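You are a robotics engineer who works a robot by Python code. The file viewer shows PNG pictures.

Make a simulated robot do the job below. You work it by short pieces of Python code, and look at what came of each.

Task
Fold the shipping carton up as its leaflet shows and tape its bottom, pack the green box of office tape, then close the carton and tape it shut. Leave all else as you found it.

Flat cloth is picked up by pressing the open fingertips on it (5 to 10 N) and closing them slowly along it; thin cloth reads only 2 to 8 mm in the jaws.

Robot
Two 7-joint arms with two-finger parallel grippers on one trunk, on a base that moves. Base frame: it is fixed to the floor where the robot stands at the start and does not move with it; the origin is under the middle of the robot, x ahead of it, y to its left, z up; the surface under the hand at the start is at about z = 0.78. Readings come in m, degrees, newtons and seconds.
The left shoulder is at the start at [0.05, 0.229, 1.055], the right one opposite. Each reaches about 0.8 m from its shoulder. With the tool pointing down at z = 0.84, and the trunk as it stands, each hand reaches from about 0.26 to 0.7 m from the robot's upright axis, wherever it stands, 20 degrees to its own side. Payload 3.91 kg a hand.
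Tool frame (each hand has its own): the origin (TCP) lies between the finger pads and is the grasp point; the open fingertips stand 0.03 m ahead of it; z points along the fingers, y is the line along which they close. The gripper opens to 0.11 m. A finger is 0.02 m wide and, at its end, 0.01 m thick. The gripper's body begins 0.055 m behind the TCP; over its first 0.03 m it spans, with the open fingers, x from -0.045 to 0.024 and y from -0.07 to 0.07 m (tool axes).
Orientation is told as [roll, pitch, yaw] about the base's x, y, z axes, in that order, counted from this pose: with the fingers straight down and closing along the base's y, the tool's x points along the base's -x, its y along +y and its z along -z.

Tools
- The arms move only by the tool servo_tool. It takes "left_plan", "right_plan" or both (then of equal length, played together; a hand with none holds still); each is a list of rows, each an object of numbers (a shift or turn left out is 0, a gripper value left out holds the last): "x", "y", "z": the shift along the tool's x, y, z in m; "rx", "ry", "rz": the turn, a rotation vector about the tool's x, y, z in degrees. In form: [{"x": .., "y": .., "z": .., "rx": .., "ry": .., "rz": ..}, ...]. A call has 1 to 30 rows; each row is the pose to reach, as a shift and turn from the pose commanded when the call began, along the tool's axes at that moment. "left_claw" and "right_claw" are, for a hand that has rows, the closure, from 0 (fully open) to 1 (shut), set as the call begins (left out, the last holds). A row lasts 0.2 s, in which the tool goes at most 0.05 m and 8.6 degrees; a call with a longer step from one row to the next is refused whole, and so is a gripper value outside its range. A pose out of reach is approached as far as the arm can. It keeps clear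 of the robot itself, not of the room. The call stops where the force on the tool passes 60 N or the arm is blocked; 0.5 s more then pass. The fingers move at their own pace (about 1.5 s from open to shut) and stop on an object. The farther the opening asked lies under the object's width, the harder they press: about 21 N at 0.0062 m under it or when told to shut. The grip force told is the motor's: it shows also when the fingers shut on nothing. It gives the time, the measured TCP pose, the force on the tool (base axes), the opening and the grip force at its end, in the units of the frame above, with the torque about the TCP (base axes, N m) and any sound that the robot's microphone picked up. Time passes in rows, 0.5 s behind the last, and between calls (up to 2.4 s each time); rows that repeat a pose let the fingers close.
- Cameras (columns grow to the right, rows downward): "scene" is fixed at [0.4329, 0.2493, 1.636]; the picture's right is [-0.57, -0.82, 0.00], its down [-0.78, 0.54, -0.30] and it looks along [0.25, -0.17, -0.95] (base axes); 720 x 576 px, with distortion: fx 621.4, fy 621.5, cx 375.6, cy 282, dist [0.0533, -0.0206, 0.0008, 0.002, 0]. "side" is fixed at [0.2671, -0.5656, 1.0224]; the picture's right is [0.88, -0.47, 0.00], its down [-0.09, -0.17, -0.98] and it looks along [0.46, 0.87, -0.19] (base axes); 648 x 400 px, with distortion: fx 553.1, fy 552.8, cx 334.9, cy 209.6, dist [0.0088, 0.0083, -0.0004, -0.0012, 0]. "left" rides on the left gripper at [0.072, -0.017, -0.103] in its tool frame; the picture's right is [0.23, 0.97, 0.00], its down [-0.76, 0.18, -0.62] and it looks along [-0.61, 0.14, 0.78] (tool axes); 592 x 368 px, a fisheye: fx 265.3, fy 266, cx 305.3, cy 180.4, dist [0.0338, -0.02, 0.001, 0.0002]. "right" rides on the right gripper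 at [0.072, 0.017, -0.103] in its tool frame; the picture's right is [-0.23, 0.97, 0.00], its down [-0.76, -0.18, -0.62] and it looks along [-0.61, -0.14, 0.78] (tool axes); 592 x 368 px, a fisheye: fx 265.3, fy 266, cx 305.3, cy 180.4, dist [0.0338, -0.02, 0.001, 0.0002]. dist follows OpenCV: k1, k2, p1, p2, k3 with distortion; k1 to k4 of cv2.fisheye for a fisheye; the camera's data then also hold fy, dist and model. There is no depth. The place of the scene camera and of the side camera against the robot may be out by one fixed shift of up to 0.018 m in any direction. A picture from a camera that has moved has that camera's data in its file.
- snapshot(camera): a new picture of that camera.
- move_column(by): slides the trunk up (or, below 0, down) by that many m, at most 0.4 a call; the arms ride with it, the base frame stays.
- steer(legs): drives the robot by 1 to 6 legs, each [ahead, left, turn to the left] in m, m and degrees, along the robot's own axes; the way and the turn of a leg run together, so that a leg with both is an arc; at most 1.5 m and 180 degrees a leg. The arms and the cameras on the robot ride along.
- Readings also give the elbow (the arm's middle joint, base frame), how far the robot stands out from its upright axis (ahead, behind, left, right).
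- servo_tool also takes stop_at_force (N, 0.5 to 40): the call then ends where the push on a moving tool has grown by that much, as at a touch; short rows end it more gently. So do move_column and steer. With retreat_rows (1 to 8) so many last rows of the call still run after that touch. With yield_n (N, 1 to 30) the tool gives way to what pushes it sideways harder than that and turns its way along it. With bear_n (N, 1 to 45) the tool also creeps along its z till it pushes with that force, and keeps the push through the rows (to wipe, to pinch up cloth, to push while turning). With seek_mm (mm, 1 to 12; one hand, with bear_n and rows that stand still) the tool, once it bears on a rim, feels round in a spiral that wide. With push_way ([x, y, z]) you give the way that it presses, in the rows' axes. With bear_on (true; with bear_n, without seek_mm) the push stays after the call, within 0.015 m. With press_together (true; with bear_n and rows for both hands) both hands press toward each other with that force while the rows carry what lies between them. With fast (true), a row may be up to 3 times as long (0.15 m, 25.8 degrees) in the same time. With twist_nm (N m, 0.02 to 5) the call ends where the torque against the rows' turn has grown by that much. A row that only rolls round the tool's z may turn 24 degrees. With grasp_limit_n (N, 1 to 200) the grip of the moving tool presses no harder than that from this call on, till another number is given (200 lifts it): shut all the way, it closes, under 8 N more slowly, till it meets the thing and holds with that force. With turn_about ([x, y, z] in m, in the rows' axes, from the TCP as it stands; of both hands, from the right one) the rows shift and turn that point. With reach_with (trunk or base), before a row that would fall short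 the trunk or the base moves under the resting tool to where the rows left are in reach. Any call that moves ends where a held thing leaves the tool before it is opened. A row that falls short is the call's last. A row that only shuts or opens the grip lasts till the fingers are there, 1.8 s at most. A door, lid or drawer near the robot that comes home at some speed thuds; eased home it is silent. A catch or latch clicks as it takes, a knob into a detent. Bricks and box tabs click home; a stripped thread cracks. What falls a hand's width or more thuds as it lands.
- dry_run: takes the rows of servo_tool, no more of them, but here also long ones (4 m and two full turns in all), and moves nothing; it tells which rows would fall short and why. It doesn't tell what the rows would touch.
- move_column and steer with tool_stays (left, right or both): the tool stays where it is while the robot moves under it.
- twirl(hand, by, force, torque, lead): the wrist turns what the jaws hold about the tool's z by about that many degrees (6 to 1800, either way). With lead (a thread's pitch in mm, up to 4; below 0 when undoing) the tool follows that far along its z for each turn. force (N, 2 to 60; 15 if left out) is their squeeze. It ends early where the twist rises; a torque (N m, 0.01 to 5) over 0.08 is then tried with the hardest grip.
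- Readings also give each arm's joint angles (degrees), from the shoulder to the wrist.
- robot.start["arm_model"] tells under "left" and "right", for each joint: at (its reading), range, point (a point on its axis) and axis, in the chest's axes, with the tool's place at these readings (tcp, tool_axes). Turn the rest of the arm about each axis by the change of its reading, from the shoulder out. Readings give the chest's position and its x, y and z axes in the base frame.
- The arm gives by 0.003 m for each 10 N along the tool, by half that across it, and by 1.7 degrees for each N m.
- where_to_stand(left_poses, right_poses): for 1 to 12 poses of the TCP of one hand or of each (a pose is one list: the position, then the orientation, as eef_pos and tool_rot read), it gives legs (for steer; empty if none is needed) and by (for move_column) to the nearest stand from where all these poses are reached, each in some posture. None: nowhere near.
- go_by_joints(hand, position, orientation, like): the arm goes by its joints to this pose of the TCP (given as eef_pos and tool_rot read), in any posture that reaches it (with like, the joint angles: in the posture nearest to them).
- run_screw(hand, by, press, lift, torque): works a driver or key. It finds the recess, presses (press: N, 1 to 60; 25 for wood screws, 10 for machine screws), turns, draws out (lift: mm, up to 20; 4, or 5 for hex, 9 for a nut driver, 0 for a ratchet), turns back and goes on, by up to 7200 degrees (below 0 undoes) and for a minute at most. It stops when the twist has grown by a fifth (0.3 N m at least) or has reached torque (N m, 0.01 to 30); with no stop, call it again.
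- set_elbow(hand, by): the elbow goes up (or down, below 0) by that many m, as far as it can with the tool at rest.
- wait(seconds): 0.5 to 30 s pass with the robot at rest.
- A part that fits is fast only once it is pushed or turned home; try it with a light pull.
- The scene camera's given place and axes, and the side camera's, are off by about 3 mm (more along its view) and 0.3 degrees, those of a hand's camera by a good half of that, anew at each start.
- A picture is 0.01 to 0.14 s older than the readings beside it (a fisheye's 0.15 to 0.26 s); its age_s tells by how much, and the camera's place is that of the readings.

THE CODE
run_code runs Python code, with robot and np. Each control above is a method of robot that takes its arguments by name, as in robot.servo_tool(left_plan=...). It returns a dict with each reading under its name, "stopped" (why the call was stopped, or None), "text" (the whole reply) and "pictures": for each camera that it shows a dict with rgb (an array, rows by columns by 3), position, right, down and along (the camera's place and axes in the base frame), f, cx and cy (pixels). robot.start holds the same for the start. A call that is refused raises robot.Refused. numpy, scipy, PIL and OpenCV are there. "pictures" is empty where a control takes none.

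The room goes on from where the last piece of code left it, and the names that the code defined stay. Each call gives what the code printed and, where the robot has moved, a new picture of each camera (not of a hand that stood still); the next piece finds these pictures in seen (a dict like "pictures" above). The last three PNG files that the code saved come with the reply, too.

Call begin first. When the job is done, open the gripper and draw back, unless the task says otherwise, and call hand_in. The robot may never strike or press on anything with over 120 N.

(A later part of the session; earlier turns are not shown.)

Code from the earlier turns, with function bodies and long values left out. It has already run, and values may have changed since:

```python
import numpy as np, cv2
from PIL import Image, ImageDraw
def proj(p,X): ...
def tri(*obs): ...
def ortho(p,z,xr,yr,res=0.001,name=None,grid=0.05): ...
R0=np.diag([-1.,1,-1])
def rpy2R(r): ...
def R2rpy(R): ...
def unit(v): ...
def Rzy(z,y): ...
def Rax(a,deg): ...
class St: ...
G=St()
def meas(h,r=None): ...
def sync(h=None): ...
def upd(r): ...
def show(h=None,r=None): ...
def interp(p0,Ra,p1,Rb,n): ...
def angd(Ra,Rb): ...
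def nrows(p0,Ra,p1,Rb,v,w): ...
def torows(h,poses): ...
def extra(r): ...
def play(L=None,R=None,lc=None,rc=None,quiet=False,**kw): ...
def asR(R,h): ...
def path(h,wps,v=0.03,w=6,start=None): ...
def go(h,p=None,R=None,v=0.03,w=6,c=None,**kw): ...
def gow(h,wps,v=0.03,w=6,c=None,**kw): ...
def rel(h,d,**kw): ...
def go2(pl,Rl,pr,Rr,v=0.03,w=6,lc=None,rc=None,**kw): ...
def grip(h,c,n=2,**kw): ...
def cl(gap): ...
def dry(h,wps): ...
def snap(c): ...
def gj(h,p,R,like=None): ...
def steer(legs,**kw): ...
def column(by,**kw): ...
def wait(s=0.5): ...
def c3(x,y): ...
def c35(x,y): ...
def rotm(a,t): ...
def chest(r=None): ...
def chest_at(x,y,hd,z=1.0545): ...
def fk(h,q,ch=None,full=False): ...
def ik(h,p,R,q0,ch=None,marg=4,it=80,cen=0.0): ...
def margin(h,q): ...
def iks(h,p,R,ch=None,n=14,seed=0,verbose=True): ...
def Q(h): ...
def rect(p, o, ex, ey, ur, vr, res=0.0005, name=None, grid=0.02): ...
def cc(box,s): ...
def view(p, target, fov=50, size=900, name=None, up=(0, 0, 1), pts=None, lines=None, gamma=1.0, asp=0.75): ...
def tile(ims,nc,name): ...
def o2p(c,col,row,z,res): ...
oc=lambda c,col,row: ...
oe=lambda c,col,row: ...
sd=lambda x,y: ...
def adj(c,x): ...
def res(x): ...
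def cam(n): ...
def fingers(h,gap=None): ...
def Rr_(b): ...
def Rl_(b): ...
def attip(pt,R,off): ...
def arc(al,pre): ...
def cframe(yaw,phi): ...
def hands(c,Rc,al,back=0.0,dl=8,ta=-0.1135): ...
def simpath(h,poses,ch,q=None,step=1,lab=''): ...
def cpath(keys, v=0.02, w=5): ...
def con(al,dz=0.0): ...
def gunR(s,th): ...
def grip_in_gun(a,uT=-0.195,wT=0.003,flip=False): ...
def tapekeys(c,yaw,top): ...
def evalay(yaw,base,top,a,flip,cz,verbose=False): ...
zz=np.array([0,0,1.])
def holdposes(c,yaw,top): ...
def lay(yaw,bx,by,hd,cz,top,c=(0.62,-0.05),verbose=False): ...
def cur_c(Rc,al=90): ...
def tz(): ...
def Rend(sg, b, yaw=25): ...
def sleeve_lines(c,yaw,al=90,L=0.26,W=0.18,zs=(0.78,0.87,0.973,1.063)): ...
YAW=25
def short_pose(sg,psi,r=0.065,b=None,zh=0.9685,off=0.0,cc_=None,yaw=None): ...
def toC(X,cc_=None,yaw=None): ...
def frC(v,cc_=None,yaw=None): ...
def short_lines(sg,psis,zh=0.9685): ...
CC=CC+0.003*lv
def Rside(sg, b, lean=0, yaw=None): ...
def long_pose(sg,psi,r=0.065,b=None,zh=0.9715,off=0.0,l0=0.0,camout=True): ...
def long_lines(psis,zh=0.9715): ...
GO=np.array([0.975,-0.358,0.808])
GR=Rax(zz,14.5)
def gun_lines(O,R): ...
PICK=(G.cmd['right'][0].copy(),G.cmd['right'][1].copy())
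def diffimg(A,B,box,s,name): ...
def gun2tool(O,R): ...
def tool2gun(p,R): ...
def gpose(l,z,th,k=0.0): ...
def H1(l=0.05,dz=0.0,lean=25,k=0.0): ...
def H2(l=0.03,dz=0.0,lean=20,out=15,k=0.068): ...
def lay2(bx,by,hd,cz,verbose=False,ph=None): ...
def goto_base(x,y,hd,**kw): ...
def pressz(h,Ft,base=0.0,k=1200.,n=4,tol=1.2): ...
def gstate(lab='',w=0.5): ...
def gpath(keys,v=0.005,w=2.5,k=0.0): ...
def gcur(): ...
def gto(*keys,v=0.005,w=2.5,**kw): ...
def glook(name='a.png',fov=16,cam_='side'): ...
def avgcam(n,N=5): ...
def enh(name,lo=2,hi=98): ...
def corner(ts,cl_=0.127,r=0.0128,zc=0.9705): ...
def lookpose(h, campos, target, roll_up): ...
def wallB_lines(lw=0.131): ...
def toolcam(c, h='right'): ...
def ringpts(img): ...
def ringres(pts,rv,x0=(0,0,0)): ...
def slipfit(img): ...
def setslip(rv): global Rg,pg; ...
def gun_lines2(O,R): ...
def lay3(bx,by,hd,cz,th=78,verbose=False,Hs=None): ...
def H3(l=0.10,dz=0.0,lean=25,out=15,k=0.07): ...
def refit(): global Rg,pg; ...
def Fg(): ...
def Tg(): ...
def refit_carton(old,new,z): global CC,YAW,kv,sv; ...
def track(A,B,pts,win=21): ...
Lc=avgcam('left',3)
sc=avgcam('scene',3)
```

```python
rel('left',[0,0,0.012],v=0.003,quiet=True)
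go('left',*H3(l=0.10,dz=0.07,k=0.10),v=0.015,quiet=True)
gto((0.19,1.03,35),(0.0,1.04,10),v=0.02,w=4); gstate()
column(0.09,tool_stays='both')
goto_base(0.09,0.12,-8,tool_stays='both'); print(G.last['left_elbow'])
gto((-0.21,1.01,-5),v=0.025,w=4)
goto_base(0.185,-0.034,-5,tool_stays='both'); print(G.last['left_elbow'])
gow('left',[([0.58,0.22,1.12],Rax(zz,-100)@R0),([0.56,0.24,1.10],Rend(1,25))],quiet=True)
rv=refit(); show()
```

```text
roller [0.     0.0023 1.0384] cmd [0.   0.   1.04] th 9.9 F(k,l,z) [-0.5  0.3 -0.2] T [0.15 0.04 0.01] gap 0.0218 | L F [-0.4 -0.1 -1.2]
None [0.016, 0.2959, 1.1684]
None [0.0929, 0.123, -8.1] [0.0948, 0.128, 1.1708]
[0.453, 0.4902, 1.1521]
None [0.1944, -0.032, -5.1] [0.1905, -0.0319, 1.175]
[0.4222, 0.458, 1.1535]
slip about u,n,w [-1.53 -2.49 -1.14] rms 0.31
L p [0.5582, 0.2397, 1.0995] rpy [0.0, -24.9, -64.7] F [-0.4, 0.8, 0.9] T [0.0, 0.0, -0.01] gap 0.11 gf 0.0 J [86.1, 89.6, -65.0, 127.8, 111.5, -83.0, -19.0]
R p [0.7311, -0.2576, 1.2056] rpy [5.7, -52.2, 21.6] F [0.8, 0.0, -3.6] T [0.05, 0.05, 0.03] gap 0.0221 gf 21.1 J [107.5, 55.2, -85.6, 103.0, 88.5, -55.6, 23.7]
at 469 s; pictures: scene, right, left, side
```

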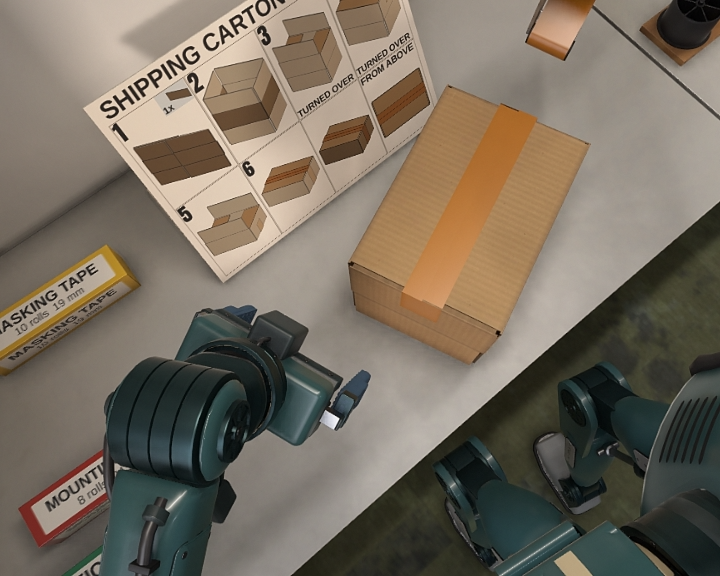

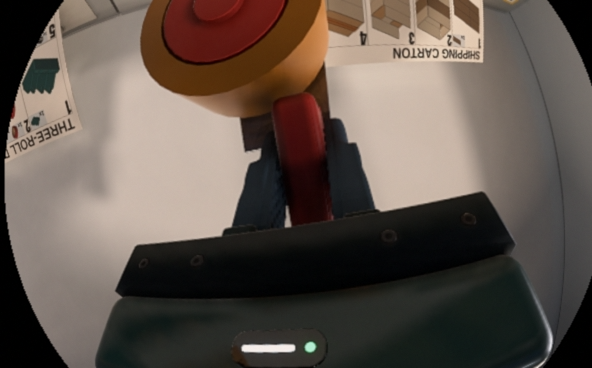

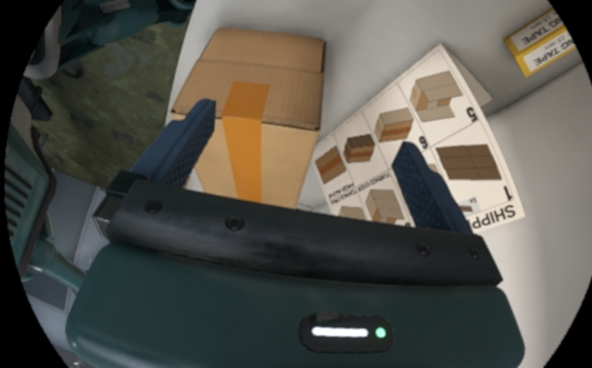

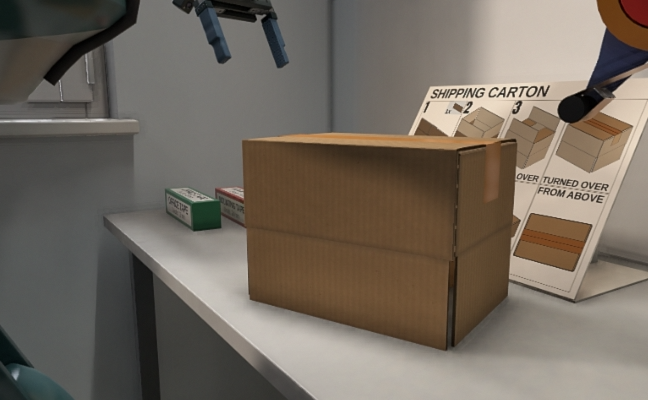

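```python
def putgun():
    pD,RD=gun2tool(GO,GR)
    wps=[([0.68,-0.32,1.19],None),([0.66,-0.36,1.16],RD@Rax(zz,90)),([0.66,-0.37,1.13],RD),([0.74,-0.38,0.93],RD),(pD+[0,0,0.02],RD)]
    dry('right',wps); gow('right',wps,v=0.025,w=6,quiet=True)
    refit(); pD,RD=gun2tool(GO,GR); go('right',pD+[0,0,0.012],RD,v=0.005,quiet=True); wait(0.5); show('right')
    go('right',pD-[0,0,0.006],RD,v=0.002,stop_at_force=3.5); wait(0.5); show('right')
    print(tool2gun(*meas('right'))[0])
putgun()
```

```text
every row is in reach
slip about u,n,w [-1.84 -2.81 -1.14] rms 0.2
R p [0.7771, -0.3786, 0.8279] rpy [-2.2, 37.2, -165.9] F [-0.2, 0.3, -3.7] T [-0.19, 0.31, -0.02] gap 0.0221 gf 20.8 J [73.2, 48.8, -100.5, 74.4, 78.2, -27.8, -167.0]
  >> stopped in row 7 (right hand): the force on the tool changed by as much as was asked; the commanded pose now lies on the row's line, as far along as the tool got
  STOPPED: stopped in row 7 (right hand): the force on the tool changed by as much as was asked; the commanded pose now lies on the row's line, as far along as the tool got
R p [0.7763, -0.3787, 0.8185] rpy [-2.2, 38.3, -165.9] F [-0.3, 0.2, -2.5] T [-0.14, 0.0, 0.0] gap 0.0221 gf 20.7 J [71.7, 48.5, -100.3, 73.5, 77.8, -25.7, -167.4]
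R p [0.7763, -0.3793, 0.8195] rpy [-2.4, 38.0, -166.0] F [0.3, -0.4, -1.7] T [-0.16, -0.1, -0.01] gap 0.0221 gf 21.2 J [71.9, 48.5, -100.3, 73.5, 78.1, -26.0, -167.5]
[ 0.9755 -0.36    0.815 ]
at 483 s; pictures: scene, right, side
```

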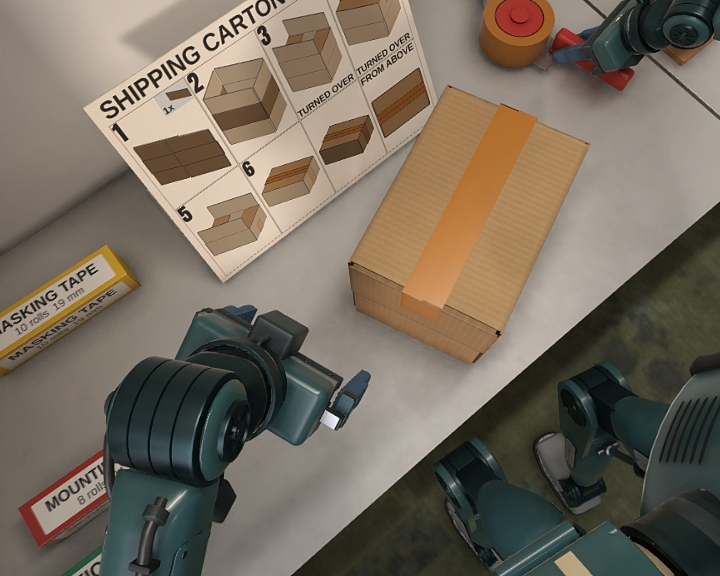

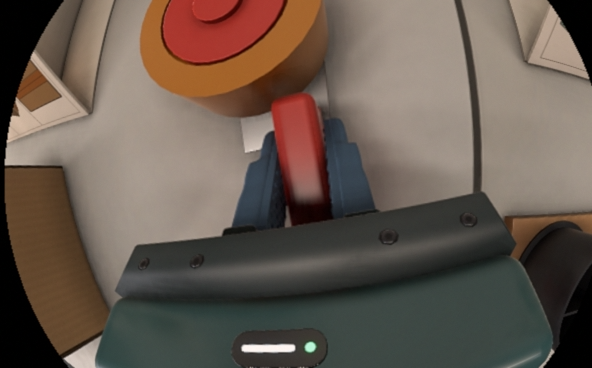

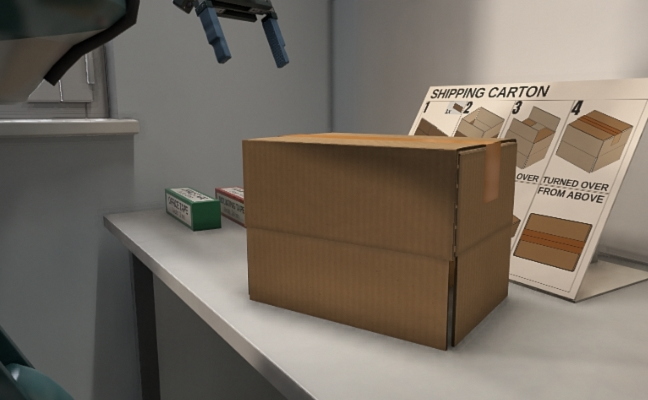

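```python
go('right',G.cmd['right'][0]-[0,0,0.003],PICK[1],v=0.001,w=1); 
grip('right',cl(0.045),4)
p_,R_=G.cmd['right']; go('right',p_-0.09*R_[:,2],v=0.012)
W4=snap('right'); view(W4,PICK[0],60,900,'a.png',up=(1,0,0),lines=gun_lines(GO,GR));
```

```text
R p [0.777, -0.3789, 0.8155] rpy [0.0, 40.1, -165.2] F [-0.6, -0.1, -3.3] T [-0.15, 0.3, 0.04] gap 0.0221 gf 21.0 J [70.7, 48.8, -100.4, 75.0, 68.2, -23.8, -159.0]
R p [0.7772, -0.3789, 0.8158] rpy [0.0, 40.1, -165.2] F [-0.6, 0.2, -0.1] T [0.02, 0.01, -0.01] gap 0.0446 gf 0.0 J [70.7, 48.7, -100.4, 74.9, 68.4, -23.8, -159.1]
R p [0.7212, -0.3929, 0.883] rpy [0.0, 40.2, -165.3] F [0.0, 0.5, -1.0] T [0.01, -0.03, -0.01] gap 0.0446 gf 0.1 J [75.9, 63.6, -98.2, 95.8, 63.4, -32.0, -153.5]
at 488 s; pictures: scene, right, side, a.png
```

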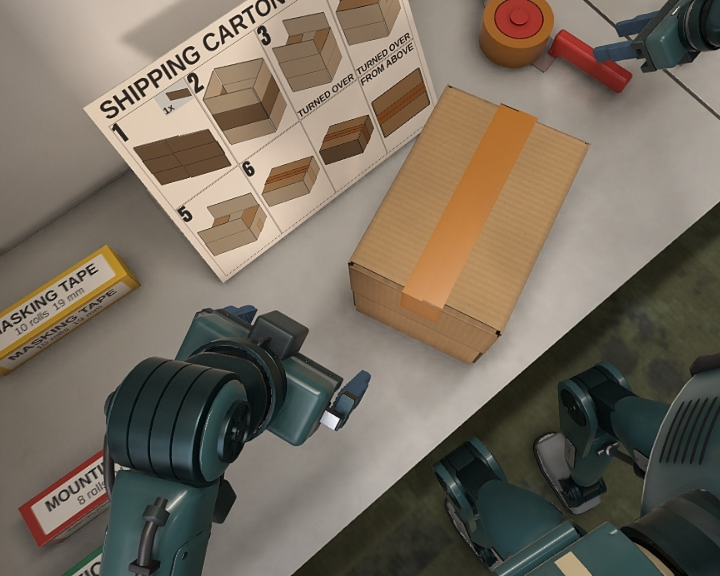

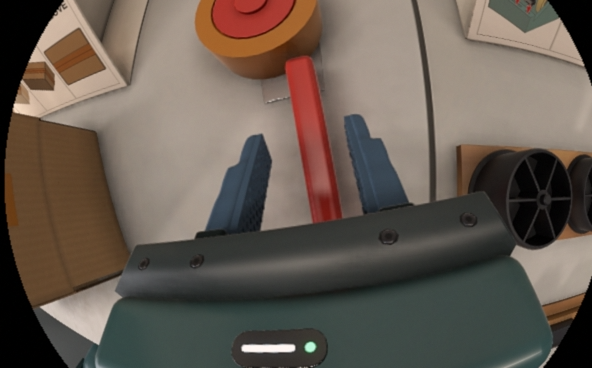

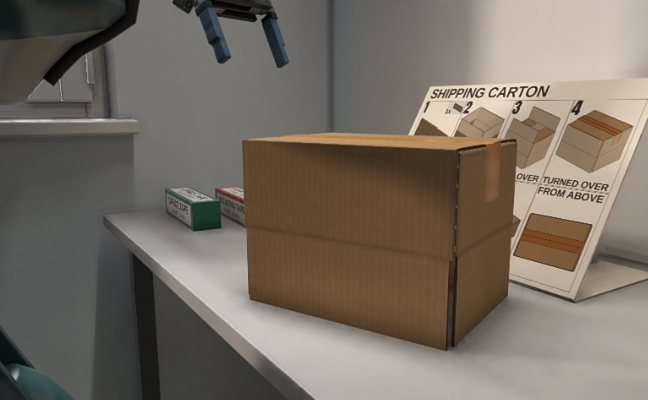

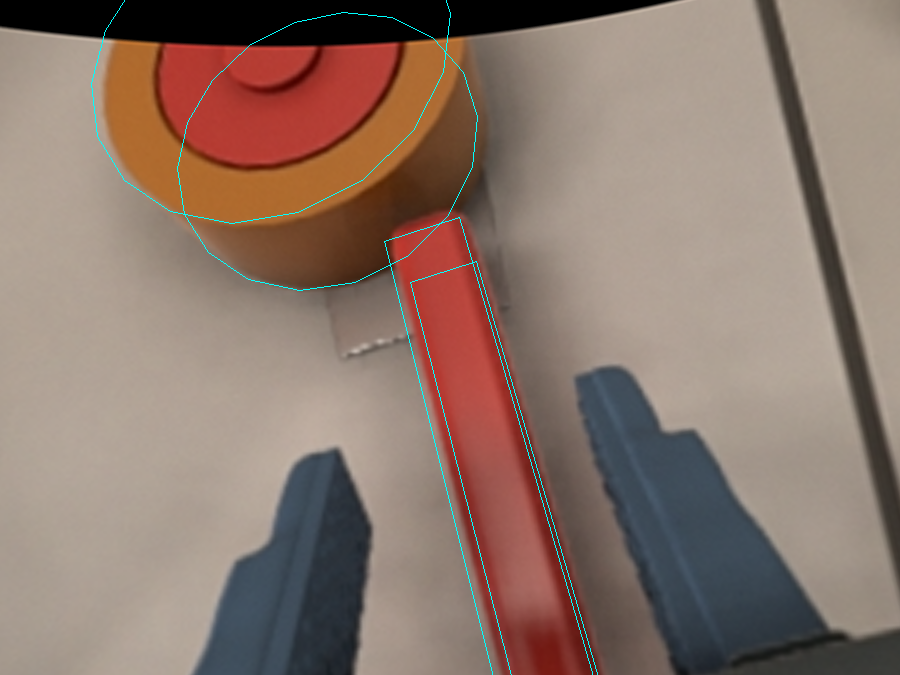

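```python
WALL=0.1325
def fliph(ax,yaw,rho,tilt,pre=0.0):
    # ax: point on the turning axis; rho: turn about l (0 = cameras down, +-180 = cameras up)
    l=Rax(zz,yaw)@np.array([0,1.,0]); out=[]
    for sg in(1,-1):
        x0=Rax(l,rho)@(-zz); t=np.radians(tilt)      # tilt>0 leans the hand toward -x0
        z=-sg*l*np.cos(t)+x0*np.sin(t); x=x0*np.cos(t)+sg*l*np.sin(t); R=np.array([x,np.cross(z,x),z]).T
        tip=np.array(ax)+sg*l*(WALL-pre+0.01*abs(np.sin(t)))
        out.append((tip-0.03*z,R))
    return out
def flipkeys(c,yaw,d):
    return [fliph([c[0],c[1],z_],yaw,d*r_,t_) for z_,r_,t_ in ((0.90,0,20),(0.96,0,15),(0.97,45,5),(0.97,90,0),(0.97,135,-5),(0.95,180,-15),(0.853,180,-22))]
res_=[]
for yaw in (0,12,27):
  for d in (1,-1):
    for bx,by,hd in ((0.10,-0.03,0),(0.15,-0.03,0),(0.20,-0.03,0),(0.17,-0.12,12),(0.20,-0.16,20)):
      for cz in (1.05,1.15):
        ch=chest_at(bx,by,hd,cz); K=flipkeys((0.61,-0.03),yaw,d); ms=[];qq=[]
        for j,h in enumerate(('left','right')):
            best=(-999,None)
            for j7 in (-140,-50,50,140):
                q=np.array([60,50,-70,80,30,-80,j7],float); m=99;qs=[]
                for k_ in K:
                    q,e,a_=ik(h,*k_[j],q,ch,cen=10,it=24,marg=0); m=min(m,margin(h,q)-1000*e-a_); qs.append(q)
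                if m>best[0]: best=(m,qs)
            ms.append(best[0]); qq.append(best[1])
        res_.append((min(ms),yaw,d,bx,by,hd,cz,qq))
res_.sort(key=lambda r:-r[0])
for r in res_[:14]: print(np.round(r[:7],2))
for qs in res_[0][7]: print(np.round(qs))
```

```text
[41.25  0.   -1.    0.15 -0.03  0.    1.05]
[40.53 12.   -1.    0.17 -0.12 12.    1.05]
[39.7   0.   -1.    0.1  -0.03  0.    1.05]
[36.51  0.   -1.    0.2  -0.03  0.    1.15]
[36.29  0.    1.    0.2  -0.03  0.    1.15]
[35.22  0.    1.    0.15 -0.03  0.    1.15]
[34.84 12.    1.    0.17 -0.12 12.    1.05]
[34.58  0.   -1.    0.15 -0.03  0.    1.15]
[34.39 12.   -1.    0.17 -0.12 12.    1.15]
[34.29 12.    1.    0.17 -0.12 12.    1.15]
[34.22  0.    1.    0.15 -0.03  0.    1.05]
[32.88  0.   -1.    0.1  -0.03  0.    1.15]
[32.12  0.    1.    0.1  -0.03  0.    1.05]
[31.86  0.    1.    0.1  -0.03  0.    1.15]
[[ 53.  59. -55.  98. -43.  62. 107.]
 [ 59.  60. -55.  99. -36.  62. 109.]
 [ 44.  58. -41. 101. -32.  58.  60.]
 [ 38.  51. -32.  97. -36.  65.  17.]
 [ 39.  46. -27.  94. -43.  73. -23.]
 [ 40.  48. -26.  98. -55.  74. -59.]
 [ 35.  49. -33.  95. -60.  71. -69.]]
[[ 53.  59. -55.  98. -43.  62. 107.]
 [ 59.  60. -55.  99. -36.  62. 109.]
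 [ 44.  58. -41. 101. -32.  58.  60.]
 [ 38.  51. -32.  97. -36.  65.  17.]
 [ 39.  46. -27.  94. -43.  73. -23.]
 [ 40.  48. -26.  98. -55.  74. -59.]
 [ 35.  49. -33.  95. -60.  71. -69.]]
at 488 s; pictures: none, as the robot has not moved
```

```python
for r in [r for r in res_ if r[1]==27][:5]: print(np.round(r[:7],2))
def flipsim(bx,by,hd,cz,yaws,d=1,verbose=False):
    ch=chest_at(bx,by,hd,cz); m=99
    K=[fliph([CC[0],CC[1],z_],y_,d*r_,t_) for (z_,r_,t_),y_ in zip(((0.90,0,20),(0.96,0,15),(0.97,45,5),(0.97,90,0),(0.97,135,-5),(0.95,180,-15),(0.853,180,-22)),yaws)]
    for j,h in enumerate(('left','right')):
        q=np.array([70,50,-70,90,120,-70,-60.])
        for k_ in K:
            q,e,a_=ik(h,*k_[j],q,ch,cen=10,it=24,marg=0); m=min(m,margin(h,q)-1000*e-a_)
            if verbose: P_=fk(h,q,ch,True)[2]; print(h[0],q.round(0),round(e,3),'el',P_[3].round(2),'wr',P_[5].round(2))
    return m
for b_ in ((0.15,-0.12,10,1.1),(0.17,-0.15,15,1.1),(0.19,-0.15,15,1.15),(0.2,-0.1,10,1.15),(0.2,-0.04,0,1.15),(0.16,-0.18,20,1.12)):
    print(b_,round(flipsim(*b_,[YAW]*7),1),round(flipsim(*b_,[YAW,20,12,12,12,20,26]),1))
flipsim(0.17,-0.15,15,1.12,[YAW]*7,verbose=True)
```

```text
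[27.61 27.    1.    0.2  -0.16 20.    1.15]
[25.24 27.    1.    0.2  -0.16 20.    1.05]
[19.54 27.    1.    0.17 -0.12 12.    1.05]
[18.09 27.    1.    0.17 -0.12 12.    1.15]
[ 5.76 27.    1.    0.2  -0.03  0.    1.15]
(0.15, -0.12, 10, 1.1) 13.9 21.8
(0.17, -0.15, 15, 1.1) 22.1 28.3
(0.19, -0.15, 15, 1.15) 23.9 29.9
(0.2, -0.1, 10, 1.15) 19.0 24.1
(0.2, -0.04, 0, 1.15) 7.9 13.0
(0.16, -0.18, 20, 1.12) 24.6 25.9
l [ 34.  64. -48. 108. 131. -44. -74.] 0.0 el [0.18 0.37 1.  ] wr [0.46 0.28 0.98]
l [ 27.  62. -32. 112. 129. -49. -66.] 0.0 el [0.17 0.36 0.99] wr [0.46 0.28 1.02]
l [ 18.  51. -20. 106. 133. -58. -29.] 0.0 el [0.18 0.33 0.93] wr [0.47 0.29 0.98]
l [ 12.  46. -14. 108. 130. -56.  17.] 0.0 el [0.16 0.31 0.91] wr [0.46 0.29 0.97]
l [ 11.  49. -13. 112. 125. -52.  67.] 0.0 el [0.16 0.32 0.92] wr [0.45 0.28 0.98]
l [ 21.  56. -24. 111. 122. -53. 117.] 0.0 el [0.17 0.35 0.96] wr [0.46 0.28 1.01]
l [ 16.  51. -27. 104. 112. -55. 111.] 0.0 el [0.17 0.33 0.93] wr [0.46 0.28 0.94]
r [ 51.  41. -51.  72. 129. -82. -86.] 0.0 el [ 0.52 -0.49  0.98] wr [ 0.77 -0.33  0.98]
r [ 49.  39. -39.  75. 128. -87. -77.] 0.0 el [ 0.52 -0.49  0.97] wr [ 0.77 -0.34  1.02]
r [ 47.  33. -33.  67. 133. -93. -36.] 0.0 el [ 0.52 -0.46  0.95] wr [ 0.79 -0.33  0.98]
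r [ 42.  33. -28.  70. 133. -90.  10.] 0.0 el [ 0.5  -0.46  0.93] wr [ 0.78 -0.34  0.97]
r [ 40.  35. -27.  76. 130. -86.  58.] 0.0 el [ 0.5  -0.47  0.93] wr [ 0.76 -0.35  0.98]
r [ 47.  37. -36.  74. 125. -88. 102.] 0.0 el [ 0.51 -0.48  0.96] wr [ 0.77 -0.34  1.01]
r [ 43.  35. -39.  68. 117. -87.  93.] 0.0 el [ 0.5  -0.47  0.94] wr [ 0.77 -0.33  0.94]
at 488 s; pictures: none, as the robot has not moved
```

```python
import inspect
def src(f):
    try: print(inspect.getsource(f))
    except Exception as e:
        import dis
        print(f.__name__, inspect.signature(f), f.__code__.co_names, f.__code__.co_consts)
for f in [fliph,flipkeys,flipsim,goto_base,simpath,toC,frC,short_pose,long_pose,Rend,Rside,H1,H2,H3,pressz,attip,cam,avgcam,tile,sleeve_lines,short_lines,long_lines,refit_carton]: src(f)
ps=cam('scene'); pd=cam('side')
Image.fromarray(ps['rgb']).resize((1440,1152),Image.BICUBIC).save('a.png'); Image.fromarray(pd['rgb']).resize((1296,800),Image.BICUBIC).save('b.png')
show()
```

```text
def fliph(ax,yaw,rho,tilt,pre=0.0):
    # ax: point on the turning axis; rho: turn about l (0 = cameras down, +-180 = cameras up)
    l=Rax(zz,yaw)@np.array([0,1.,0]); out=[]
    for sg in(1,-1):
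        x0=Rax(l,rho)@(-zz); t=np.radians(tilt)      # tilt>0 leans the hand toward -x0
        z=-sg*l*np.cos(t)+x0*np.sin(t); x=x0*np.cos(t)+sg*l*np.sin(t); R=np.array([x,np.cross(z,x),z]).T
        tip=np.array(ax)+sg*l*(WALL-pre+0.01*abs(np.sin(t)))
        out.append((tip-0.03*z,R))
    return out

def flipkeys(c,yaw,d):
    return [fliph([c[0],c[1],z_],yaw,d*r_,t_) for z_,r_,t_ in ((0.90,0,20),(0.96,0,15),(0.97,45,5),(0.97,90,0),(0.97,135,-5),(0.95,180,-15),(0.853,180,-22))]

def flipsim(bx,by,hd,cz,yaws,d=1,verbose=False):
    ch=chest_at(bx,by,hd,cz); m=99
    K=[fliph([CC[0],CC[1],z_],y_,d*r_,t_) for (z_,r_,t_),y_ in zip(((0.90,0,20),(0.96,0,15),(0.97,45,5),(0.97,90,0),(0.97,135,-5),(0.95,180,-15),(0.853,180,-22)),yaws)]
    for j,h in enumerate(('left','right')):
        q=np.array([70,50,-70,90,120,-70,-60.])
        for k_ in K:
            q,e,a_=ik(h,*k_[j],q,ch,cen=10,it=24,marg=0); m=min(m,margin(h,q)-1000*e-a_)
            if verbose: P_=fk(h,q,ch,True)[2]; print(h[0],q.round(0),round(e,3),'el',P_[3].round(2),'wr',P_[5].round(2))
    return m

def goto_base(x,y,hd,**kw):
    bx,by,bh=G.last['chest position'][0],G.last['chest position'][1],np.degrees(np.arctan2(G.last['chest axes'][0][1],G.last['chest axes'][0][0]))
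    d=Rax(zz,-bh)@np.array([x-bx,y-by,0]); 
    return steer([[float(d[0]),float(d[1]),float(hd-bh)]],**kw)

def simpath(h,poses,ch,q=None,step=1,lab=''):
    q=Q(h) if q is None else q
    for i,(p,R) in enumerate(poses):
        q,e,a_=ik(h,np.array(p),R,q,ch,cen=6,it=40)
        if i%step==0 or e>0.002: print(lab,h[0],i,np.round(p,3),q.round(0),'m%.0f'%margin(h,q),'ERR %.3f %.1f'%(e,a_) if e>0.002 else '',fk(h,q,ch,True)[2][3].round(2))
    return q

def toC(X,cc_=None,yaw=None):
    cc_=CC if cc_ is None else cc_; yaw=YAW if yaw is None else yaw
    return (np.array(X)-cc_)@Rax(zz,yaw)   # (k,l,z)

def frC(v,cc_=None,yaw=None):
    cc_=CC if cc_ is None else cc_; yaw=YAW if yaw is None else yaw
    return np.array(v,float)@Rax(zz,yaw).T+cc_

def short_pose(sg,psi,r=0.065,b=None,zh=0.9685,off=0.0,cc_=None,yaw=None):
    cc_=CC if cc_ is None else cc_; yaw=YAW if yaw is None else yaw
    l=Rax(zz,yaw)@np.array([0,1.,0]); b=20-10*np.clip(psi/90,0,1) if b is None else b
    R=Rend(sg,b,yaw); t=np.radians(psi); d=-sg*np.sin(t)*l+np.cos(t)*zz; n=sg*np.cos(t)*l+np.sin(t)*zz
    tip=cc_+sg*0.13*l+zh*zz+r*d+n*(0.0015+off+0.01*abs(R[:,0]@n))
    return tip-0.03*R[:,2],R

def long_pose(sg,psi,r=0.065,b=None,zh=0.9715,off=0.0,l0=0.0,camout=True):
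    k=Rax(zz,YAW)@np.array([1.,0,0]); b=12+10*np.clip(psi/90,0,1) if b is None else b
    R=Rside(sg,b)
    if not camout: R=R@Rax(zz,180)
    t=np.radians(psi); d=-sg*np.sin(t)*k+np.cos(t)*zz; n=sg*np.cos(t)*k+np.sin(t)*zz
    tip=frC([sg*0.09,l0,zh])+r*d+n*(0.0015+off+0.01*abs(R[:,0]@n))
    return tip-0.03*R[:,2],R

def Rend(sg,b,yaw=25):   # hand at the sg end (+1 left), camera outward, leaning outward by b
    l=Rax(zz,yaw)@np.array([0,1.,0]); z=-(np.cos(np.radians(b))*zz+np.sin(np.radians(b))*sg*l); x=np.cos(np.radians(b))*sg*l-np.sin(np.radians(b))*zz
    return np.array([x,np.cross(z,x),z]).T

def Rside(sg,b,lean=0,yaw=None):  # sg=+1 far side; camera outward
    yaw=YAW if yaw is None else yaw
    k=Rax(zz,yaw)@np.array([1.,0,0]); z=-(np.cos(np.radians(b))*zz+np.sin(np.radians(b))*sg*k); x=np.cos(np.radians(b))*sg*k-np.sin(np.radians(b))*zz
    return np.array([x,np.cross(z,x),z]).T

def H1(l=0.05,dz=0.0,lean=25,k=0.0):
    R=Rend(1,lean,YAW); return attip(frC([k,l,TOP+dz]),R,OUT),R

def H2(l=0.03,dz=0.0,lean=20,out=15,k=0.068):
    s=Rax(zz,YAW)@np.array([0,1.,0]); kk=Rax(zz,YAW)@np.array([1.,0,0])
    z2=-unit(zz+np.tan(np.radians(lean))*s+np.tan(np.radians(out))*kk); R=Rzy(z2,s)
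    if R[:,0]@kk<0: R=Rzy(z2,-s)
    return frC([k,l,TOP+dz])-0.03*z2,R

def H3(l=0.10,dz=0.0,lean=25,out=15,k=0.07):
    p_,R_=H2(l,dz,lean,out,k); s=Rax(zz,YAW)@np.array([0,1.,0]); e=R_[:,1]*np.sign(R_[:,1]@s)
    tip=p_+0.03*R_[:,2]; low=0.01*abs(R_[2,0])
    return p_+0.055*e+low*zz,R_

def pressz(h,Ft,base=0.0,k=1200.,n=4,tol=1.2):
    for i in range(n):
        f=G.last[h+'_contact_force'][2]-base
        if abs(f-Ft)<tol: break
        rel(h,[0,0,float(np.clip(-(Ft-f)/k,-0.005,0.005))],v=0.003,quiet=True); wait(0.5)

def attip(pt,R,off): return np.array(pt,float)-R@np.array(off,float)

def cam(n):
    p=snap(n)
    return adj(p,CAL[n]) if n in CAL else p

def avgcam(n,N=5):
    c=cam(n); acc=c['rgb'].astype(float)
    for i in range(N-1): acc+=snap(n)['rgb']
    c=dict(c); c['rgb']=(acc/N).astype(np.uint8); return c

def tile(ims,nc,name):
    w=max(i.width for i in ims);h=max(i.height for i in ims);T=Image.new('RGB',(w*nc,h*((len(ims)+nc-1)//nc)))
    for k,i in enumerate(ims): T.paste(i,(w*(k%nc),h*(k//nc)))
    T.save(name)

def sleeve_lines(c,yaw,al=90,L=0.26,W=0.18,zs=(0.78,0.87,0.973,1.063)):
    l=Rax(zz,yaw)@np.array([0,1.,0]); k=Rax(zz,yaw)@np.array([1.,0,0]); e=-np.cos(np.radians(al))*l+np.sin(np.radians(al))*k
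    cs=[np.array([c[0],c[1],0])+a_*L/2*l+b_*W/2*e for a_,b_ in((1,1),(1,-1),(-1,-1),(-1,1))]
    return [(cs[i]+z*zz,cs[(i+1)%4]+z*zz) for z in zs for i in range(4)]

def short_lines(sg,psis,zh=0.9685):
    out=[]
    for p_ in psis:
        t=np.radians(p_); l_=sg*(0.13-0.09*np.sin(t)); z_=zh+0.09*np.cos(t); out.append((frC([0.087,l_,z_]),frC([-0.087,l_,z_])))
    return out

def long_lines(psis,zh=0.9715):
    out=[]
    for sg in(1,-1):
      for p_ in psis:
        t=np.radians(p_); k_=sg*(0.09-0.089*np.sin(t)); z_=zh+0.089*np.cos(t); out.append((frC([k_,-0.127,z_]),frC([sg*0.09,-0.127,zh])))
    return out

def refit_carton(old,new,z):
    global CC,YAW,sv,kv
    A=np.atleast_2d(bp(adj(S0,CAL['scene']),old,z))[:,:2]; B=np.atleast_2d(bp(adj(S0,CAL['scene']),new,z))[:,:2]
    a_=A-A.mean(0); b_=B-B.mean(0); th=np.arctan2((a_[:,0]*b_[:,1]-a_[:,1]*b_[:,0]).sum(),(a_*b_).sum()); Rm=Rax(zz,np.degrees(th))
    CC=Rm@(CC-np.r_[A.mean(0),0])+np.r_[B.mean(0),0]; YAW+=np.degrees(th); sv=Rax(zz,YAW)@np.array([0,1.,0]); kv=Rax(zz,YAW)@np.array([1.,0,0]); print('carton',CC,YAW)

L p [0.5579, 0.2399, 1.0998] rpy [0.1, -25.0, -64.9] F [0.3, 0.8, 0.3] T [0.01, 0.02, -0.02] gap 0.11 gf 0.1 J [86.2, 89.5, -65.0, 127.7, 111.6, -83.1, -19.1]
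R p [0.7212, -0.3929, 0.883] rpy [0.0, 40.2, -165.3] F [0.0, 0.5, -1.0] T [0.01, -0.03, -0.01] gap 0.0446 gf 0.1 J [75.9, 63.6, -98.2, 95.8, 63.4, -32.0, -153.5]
at 488 s; pictures: a.png, b.png
```

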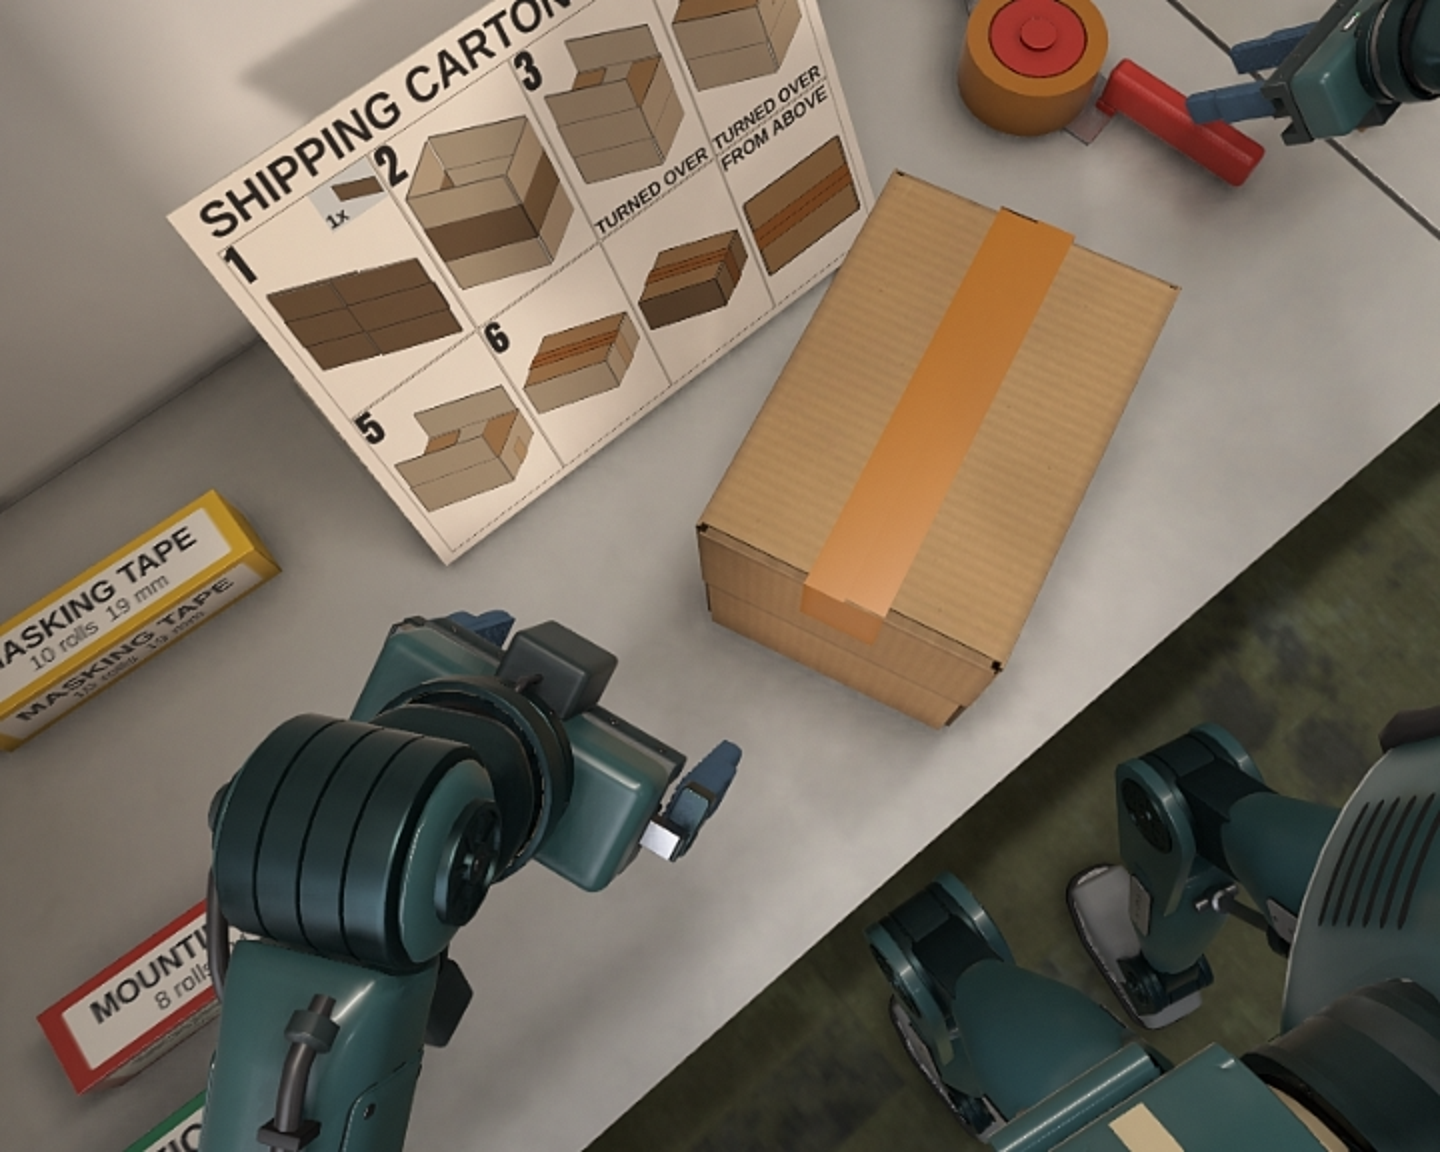

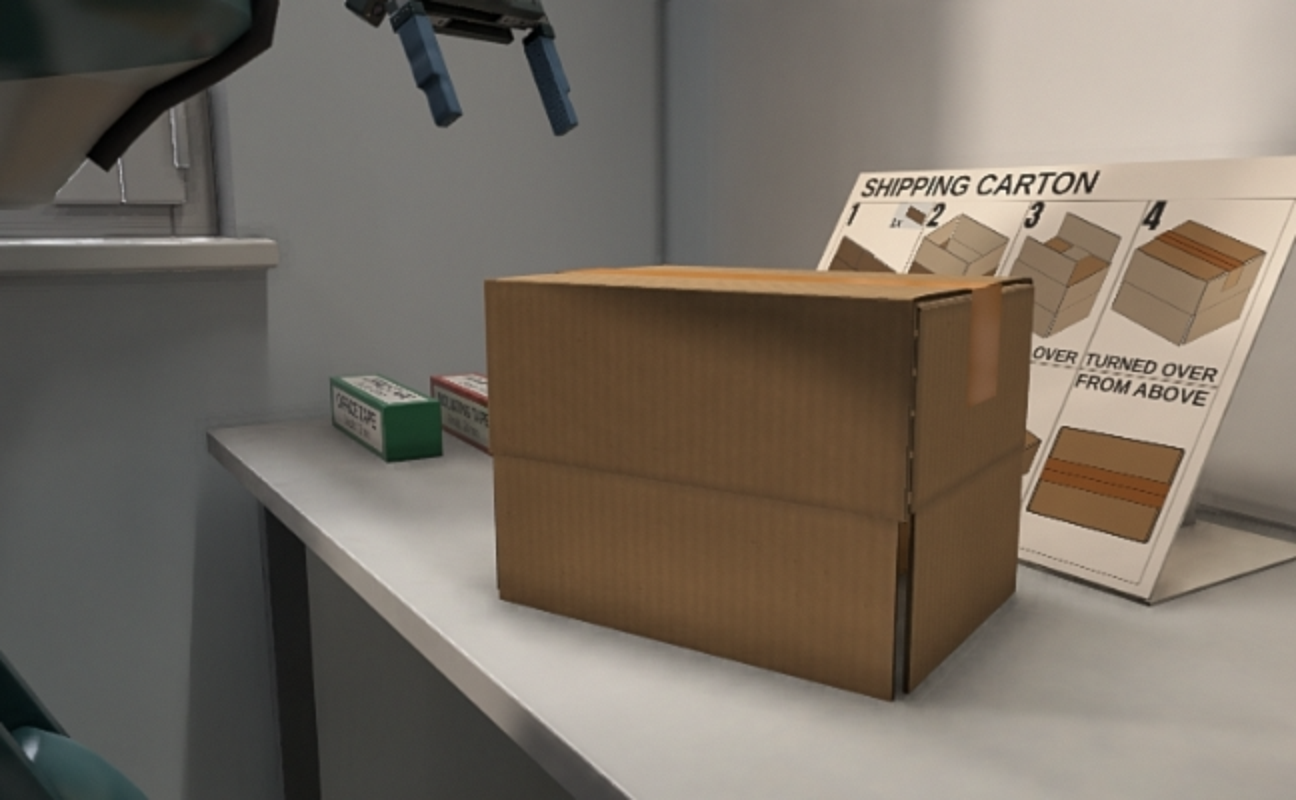

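```python
print(G.last['chest position'],G.last['robot x, y, heading'],[ (k,v) for k,v in G.last.items() if 'stands' in k or 'elbow' in k or 'trunk' in k])
print(flipsim(0.18,-0.15,15,1.14,[YAW]*7,1,True))
print(flipsim(0.18,-0.11,12,1.14,[YAW]*7,1,True))
pr=cam('right'); Image.fromarray(pr['rgb']).resize((1184,736),Image.BICUBIC).save('a.png')
pl=cam('left'); Image.fromarray(pl['rgb']).resize((1184,736),Image.BICUBIC).save('b.png')
```

```text
[0.1908, -0.0301, 1.1742] [0.1944, -0.032, -5.1] [('left_elbow', [0.31, 0.4993, 1.1838]), ('right_elbow', [0.3472, -0.5418, 1.1327]), ('trunk travel left (down, up)', [-0.395, 0.108]), ('stands out', [0.595, 0.295, 0.601, 0.561])]
l [ 30.  65. -48. 108. 132. -43. -78.] 0.0 el [0.18 0.37 1.02] wr [0.46 0.28 0.98]
l [ 22.  62. -31. 112. 129. -48. -70.] 0.0 el [0.17 0.36 1.  ] wr [0.46 0.28 1.02]
l [ 14.  51. -19. 106. 133. -58. -32.] 0.0 el [0.17 0.33 0.95] wr [0.47 0.29 0.98]
l [  8.  46. -13. 108. 130. -57.  13.] 0.0 el [0.16 0.31 0.93] wr [0.46 0.29 0.97]
l [  7.  48. -12. 112. 126. -52.  63.] 0.0 el [0.15 0.32 0.93] wr [0.45 0.28 0.98]
l [ 16.  56. -22. 111. 122. -53. 113.] 0.0 el [0.17 0.35 0.97] wr [0.46 0.28 1.01]
l [ 12.  50. -25. 104. 112. -55. 108.] 0.0 el [0.17 0.32 0.94] wr [0.46 0.28 0.94]
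r [ 49.  42. -51.  74. 129. -81. -87.] 0.0 el [ 0.52 -0.5   0.99] wr [ 0.77 -0.33  0.98]
r [ 46.  40. -39.  77. 128. -85. -79.] 0.0 el [ 0.52 -0.49  0.98] wr [ 0.77 -0.34  1.02]
r [ 44.  34. -34.  69. 133. -92. -38.] 0.0 el [ 0.52 -0.47  0.96] wr [ 0.79 -0.33  0.98]
r [ 39.  33. -29.  72. 133. -90.   8.] 0.0 el [ 0.5  -0.47  0.95] wr [ 0.78 -0.34  0.97]
r [ 37.  35. -27.  77. 129. -85.  55.] 0.0 el [ 0.5  -0.48  0.94] wr [ 0.76 -0.35  0.98]
r [ 44.  38. -36.  76. 125. -87. 101.] 0.0 el [ 0.52 -0.48  0.97] wr [ 0.77 -0.34  1.01]
r [ 40.  35. -39.  69. 116. -86.  91.] 0.0 el [ 0.51 -0.47  0.95] wr [ 0.77 -0.33  0.94]
22.69927261143171
l [ 29.  67. -51. 115. 129. -34. -74.] 0.0 el [0.2  0.41 1.03] wr [0.46 0.28 0.98]
l [ 21.  66. -34. 119. 128. -38. -67.] 0.0 el [0.19 0.41 1.02] wr [0.46 0.28 1.02]
l [ 11.  54. -21. 113. 133. -49. -32.] 0.0 el [0.18 0.38 0.96] wr [0.47 0.29 0.98]
l [  4.  48. -14. 114. 130. -48.  13.] 0.0 el [0.17 0.35 0.93] wr [0.46 0.29 0.97]
l [  3.  52. -14. 119. 125. -42.  64.] 0.0 el [0.16 0.36 0.94] wr [0.45 0.28 0.98]
l [ 15.  61. -27. 118. 122. -42. 115.] 0.0 el [0.18 0.4  0.99] wr [0.46 0.28 1.01]
l [ 11.  55. -31. 110. 112. -44. 111.] 0.0 el [0.18 0.38 0.96] wr [0.46 0.28 0.94]
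r [ 50.  41. -52.  70. 130. -85. -90.] 0.0 el [ 0.51 -0.47  0.99] wr [ 0.77 -0.33  0.98]
r [ 48.  40. -40.  73. 129. -90. -82.] 0.0 el [ 0.51 -0.47  0.99] wr [ 0.77 -0.34  1.02]
r [ 46.  34. -36.  65. 135. -97. -40.] 0.0 el [ 0.51 -0.44  0.97] wr [ 0.79 -0.33  0.98]
r [ 42.  34. -31.  68. 135. -94.   6.] 0.0 el [ 0.49 -0.44  0.95] wr [ 0.78 -0.34  0.97]
r [ 40.  36. -29.  73. 132. -90.  53.] 0.0 el [ 0.49 -0.46  0.95] wr [ 0.76 -0.35  0.98]
r [ 46.  38. -38.  73. 127. -91.  98.] 0.0 el [ 0.5  -0.46  0.98] wr [ 0.77 -0.34  1.01]
r [ 43.  35. -41.  65. 118. -90.  88.] 0.0 el [ 0.5  -0.45  0.96] wr [ 0.77 -0.33  0.94]
18.077386740399994
at 488 s; pictures: a.png, b.png
```

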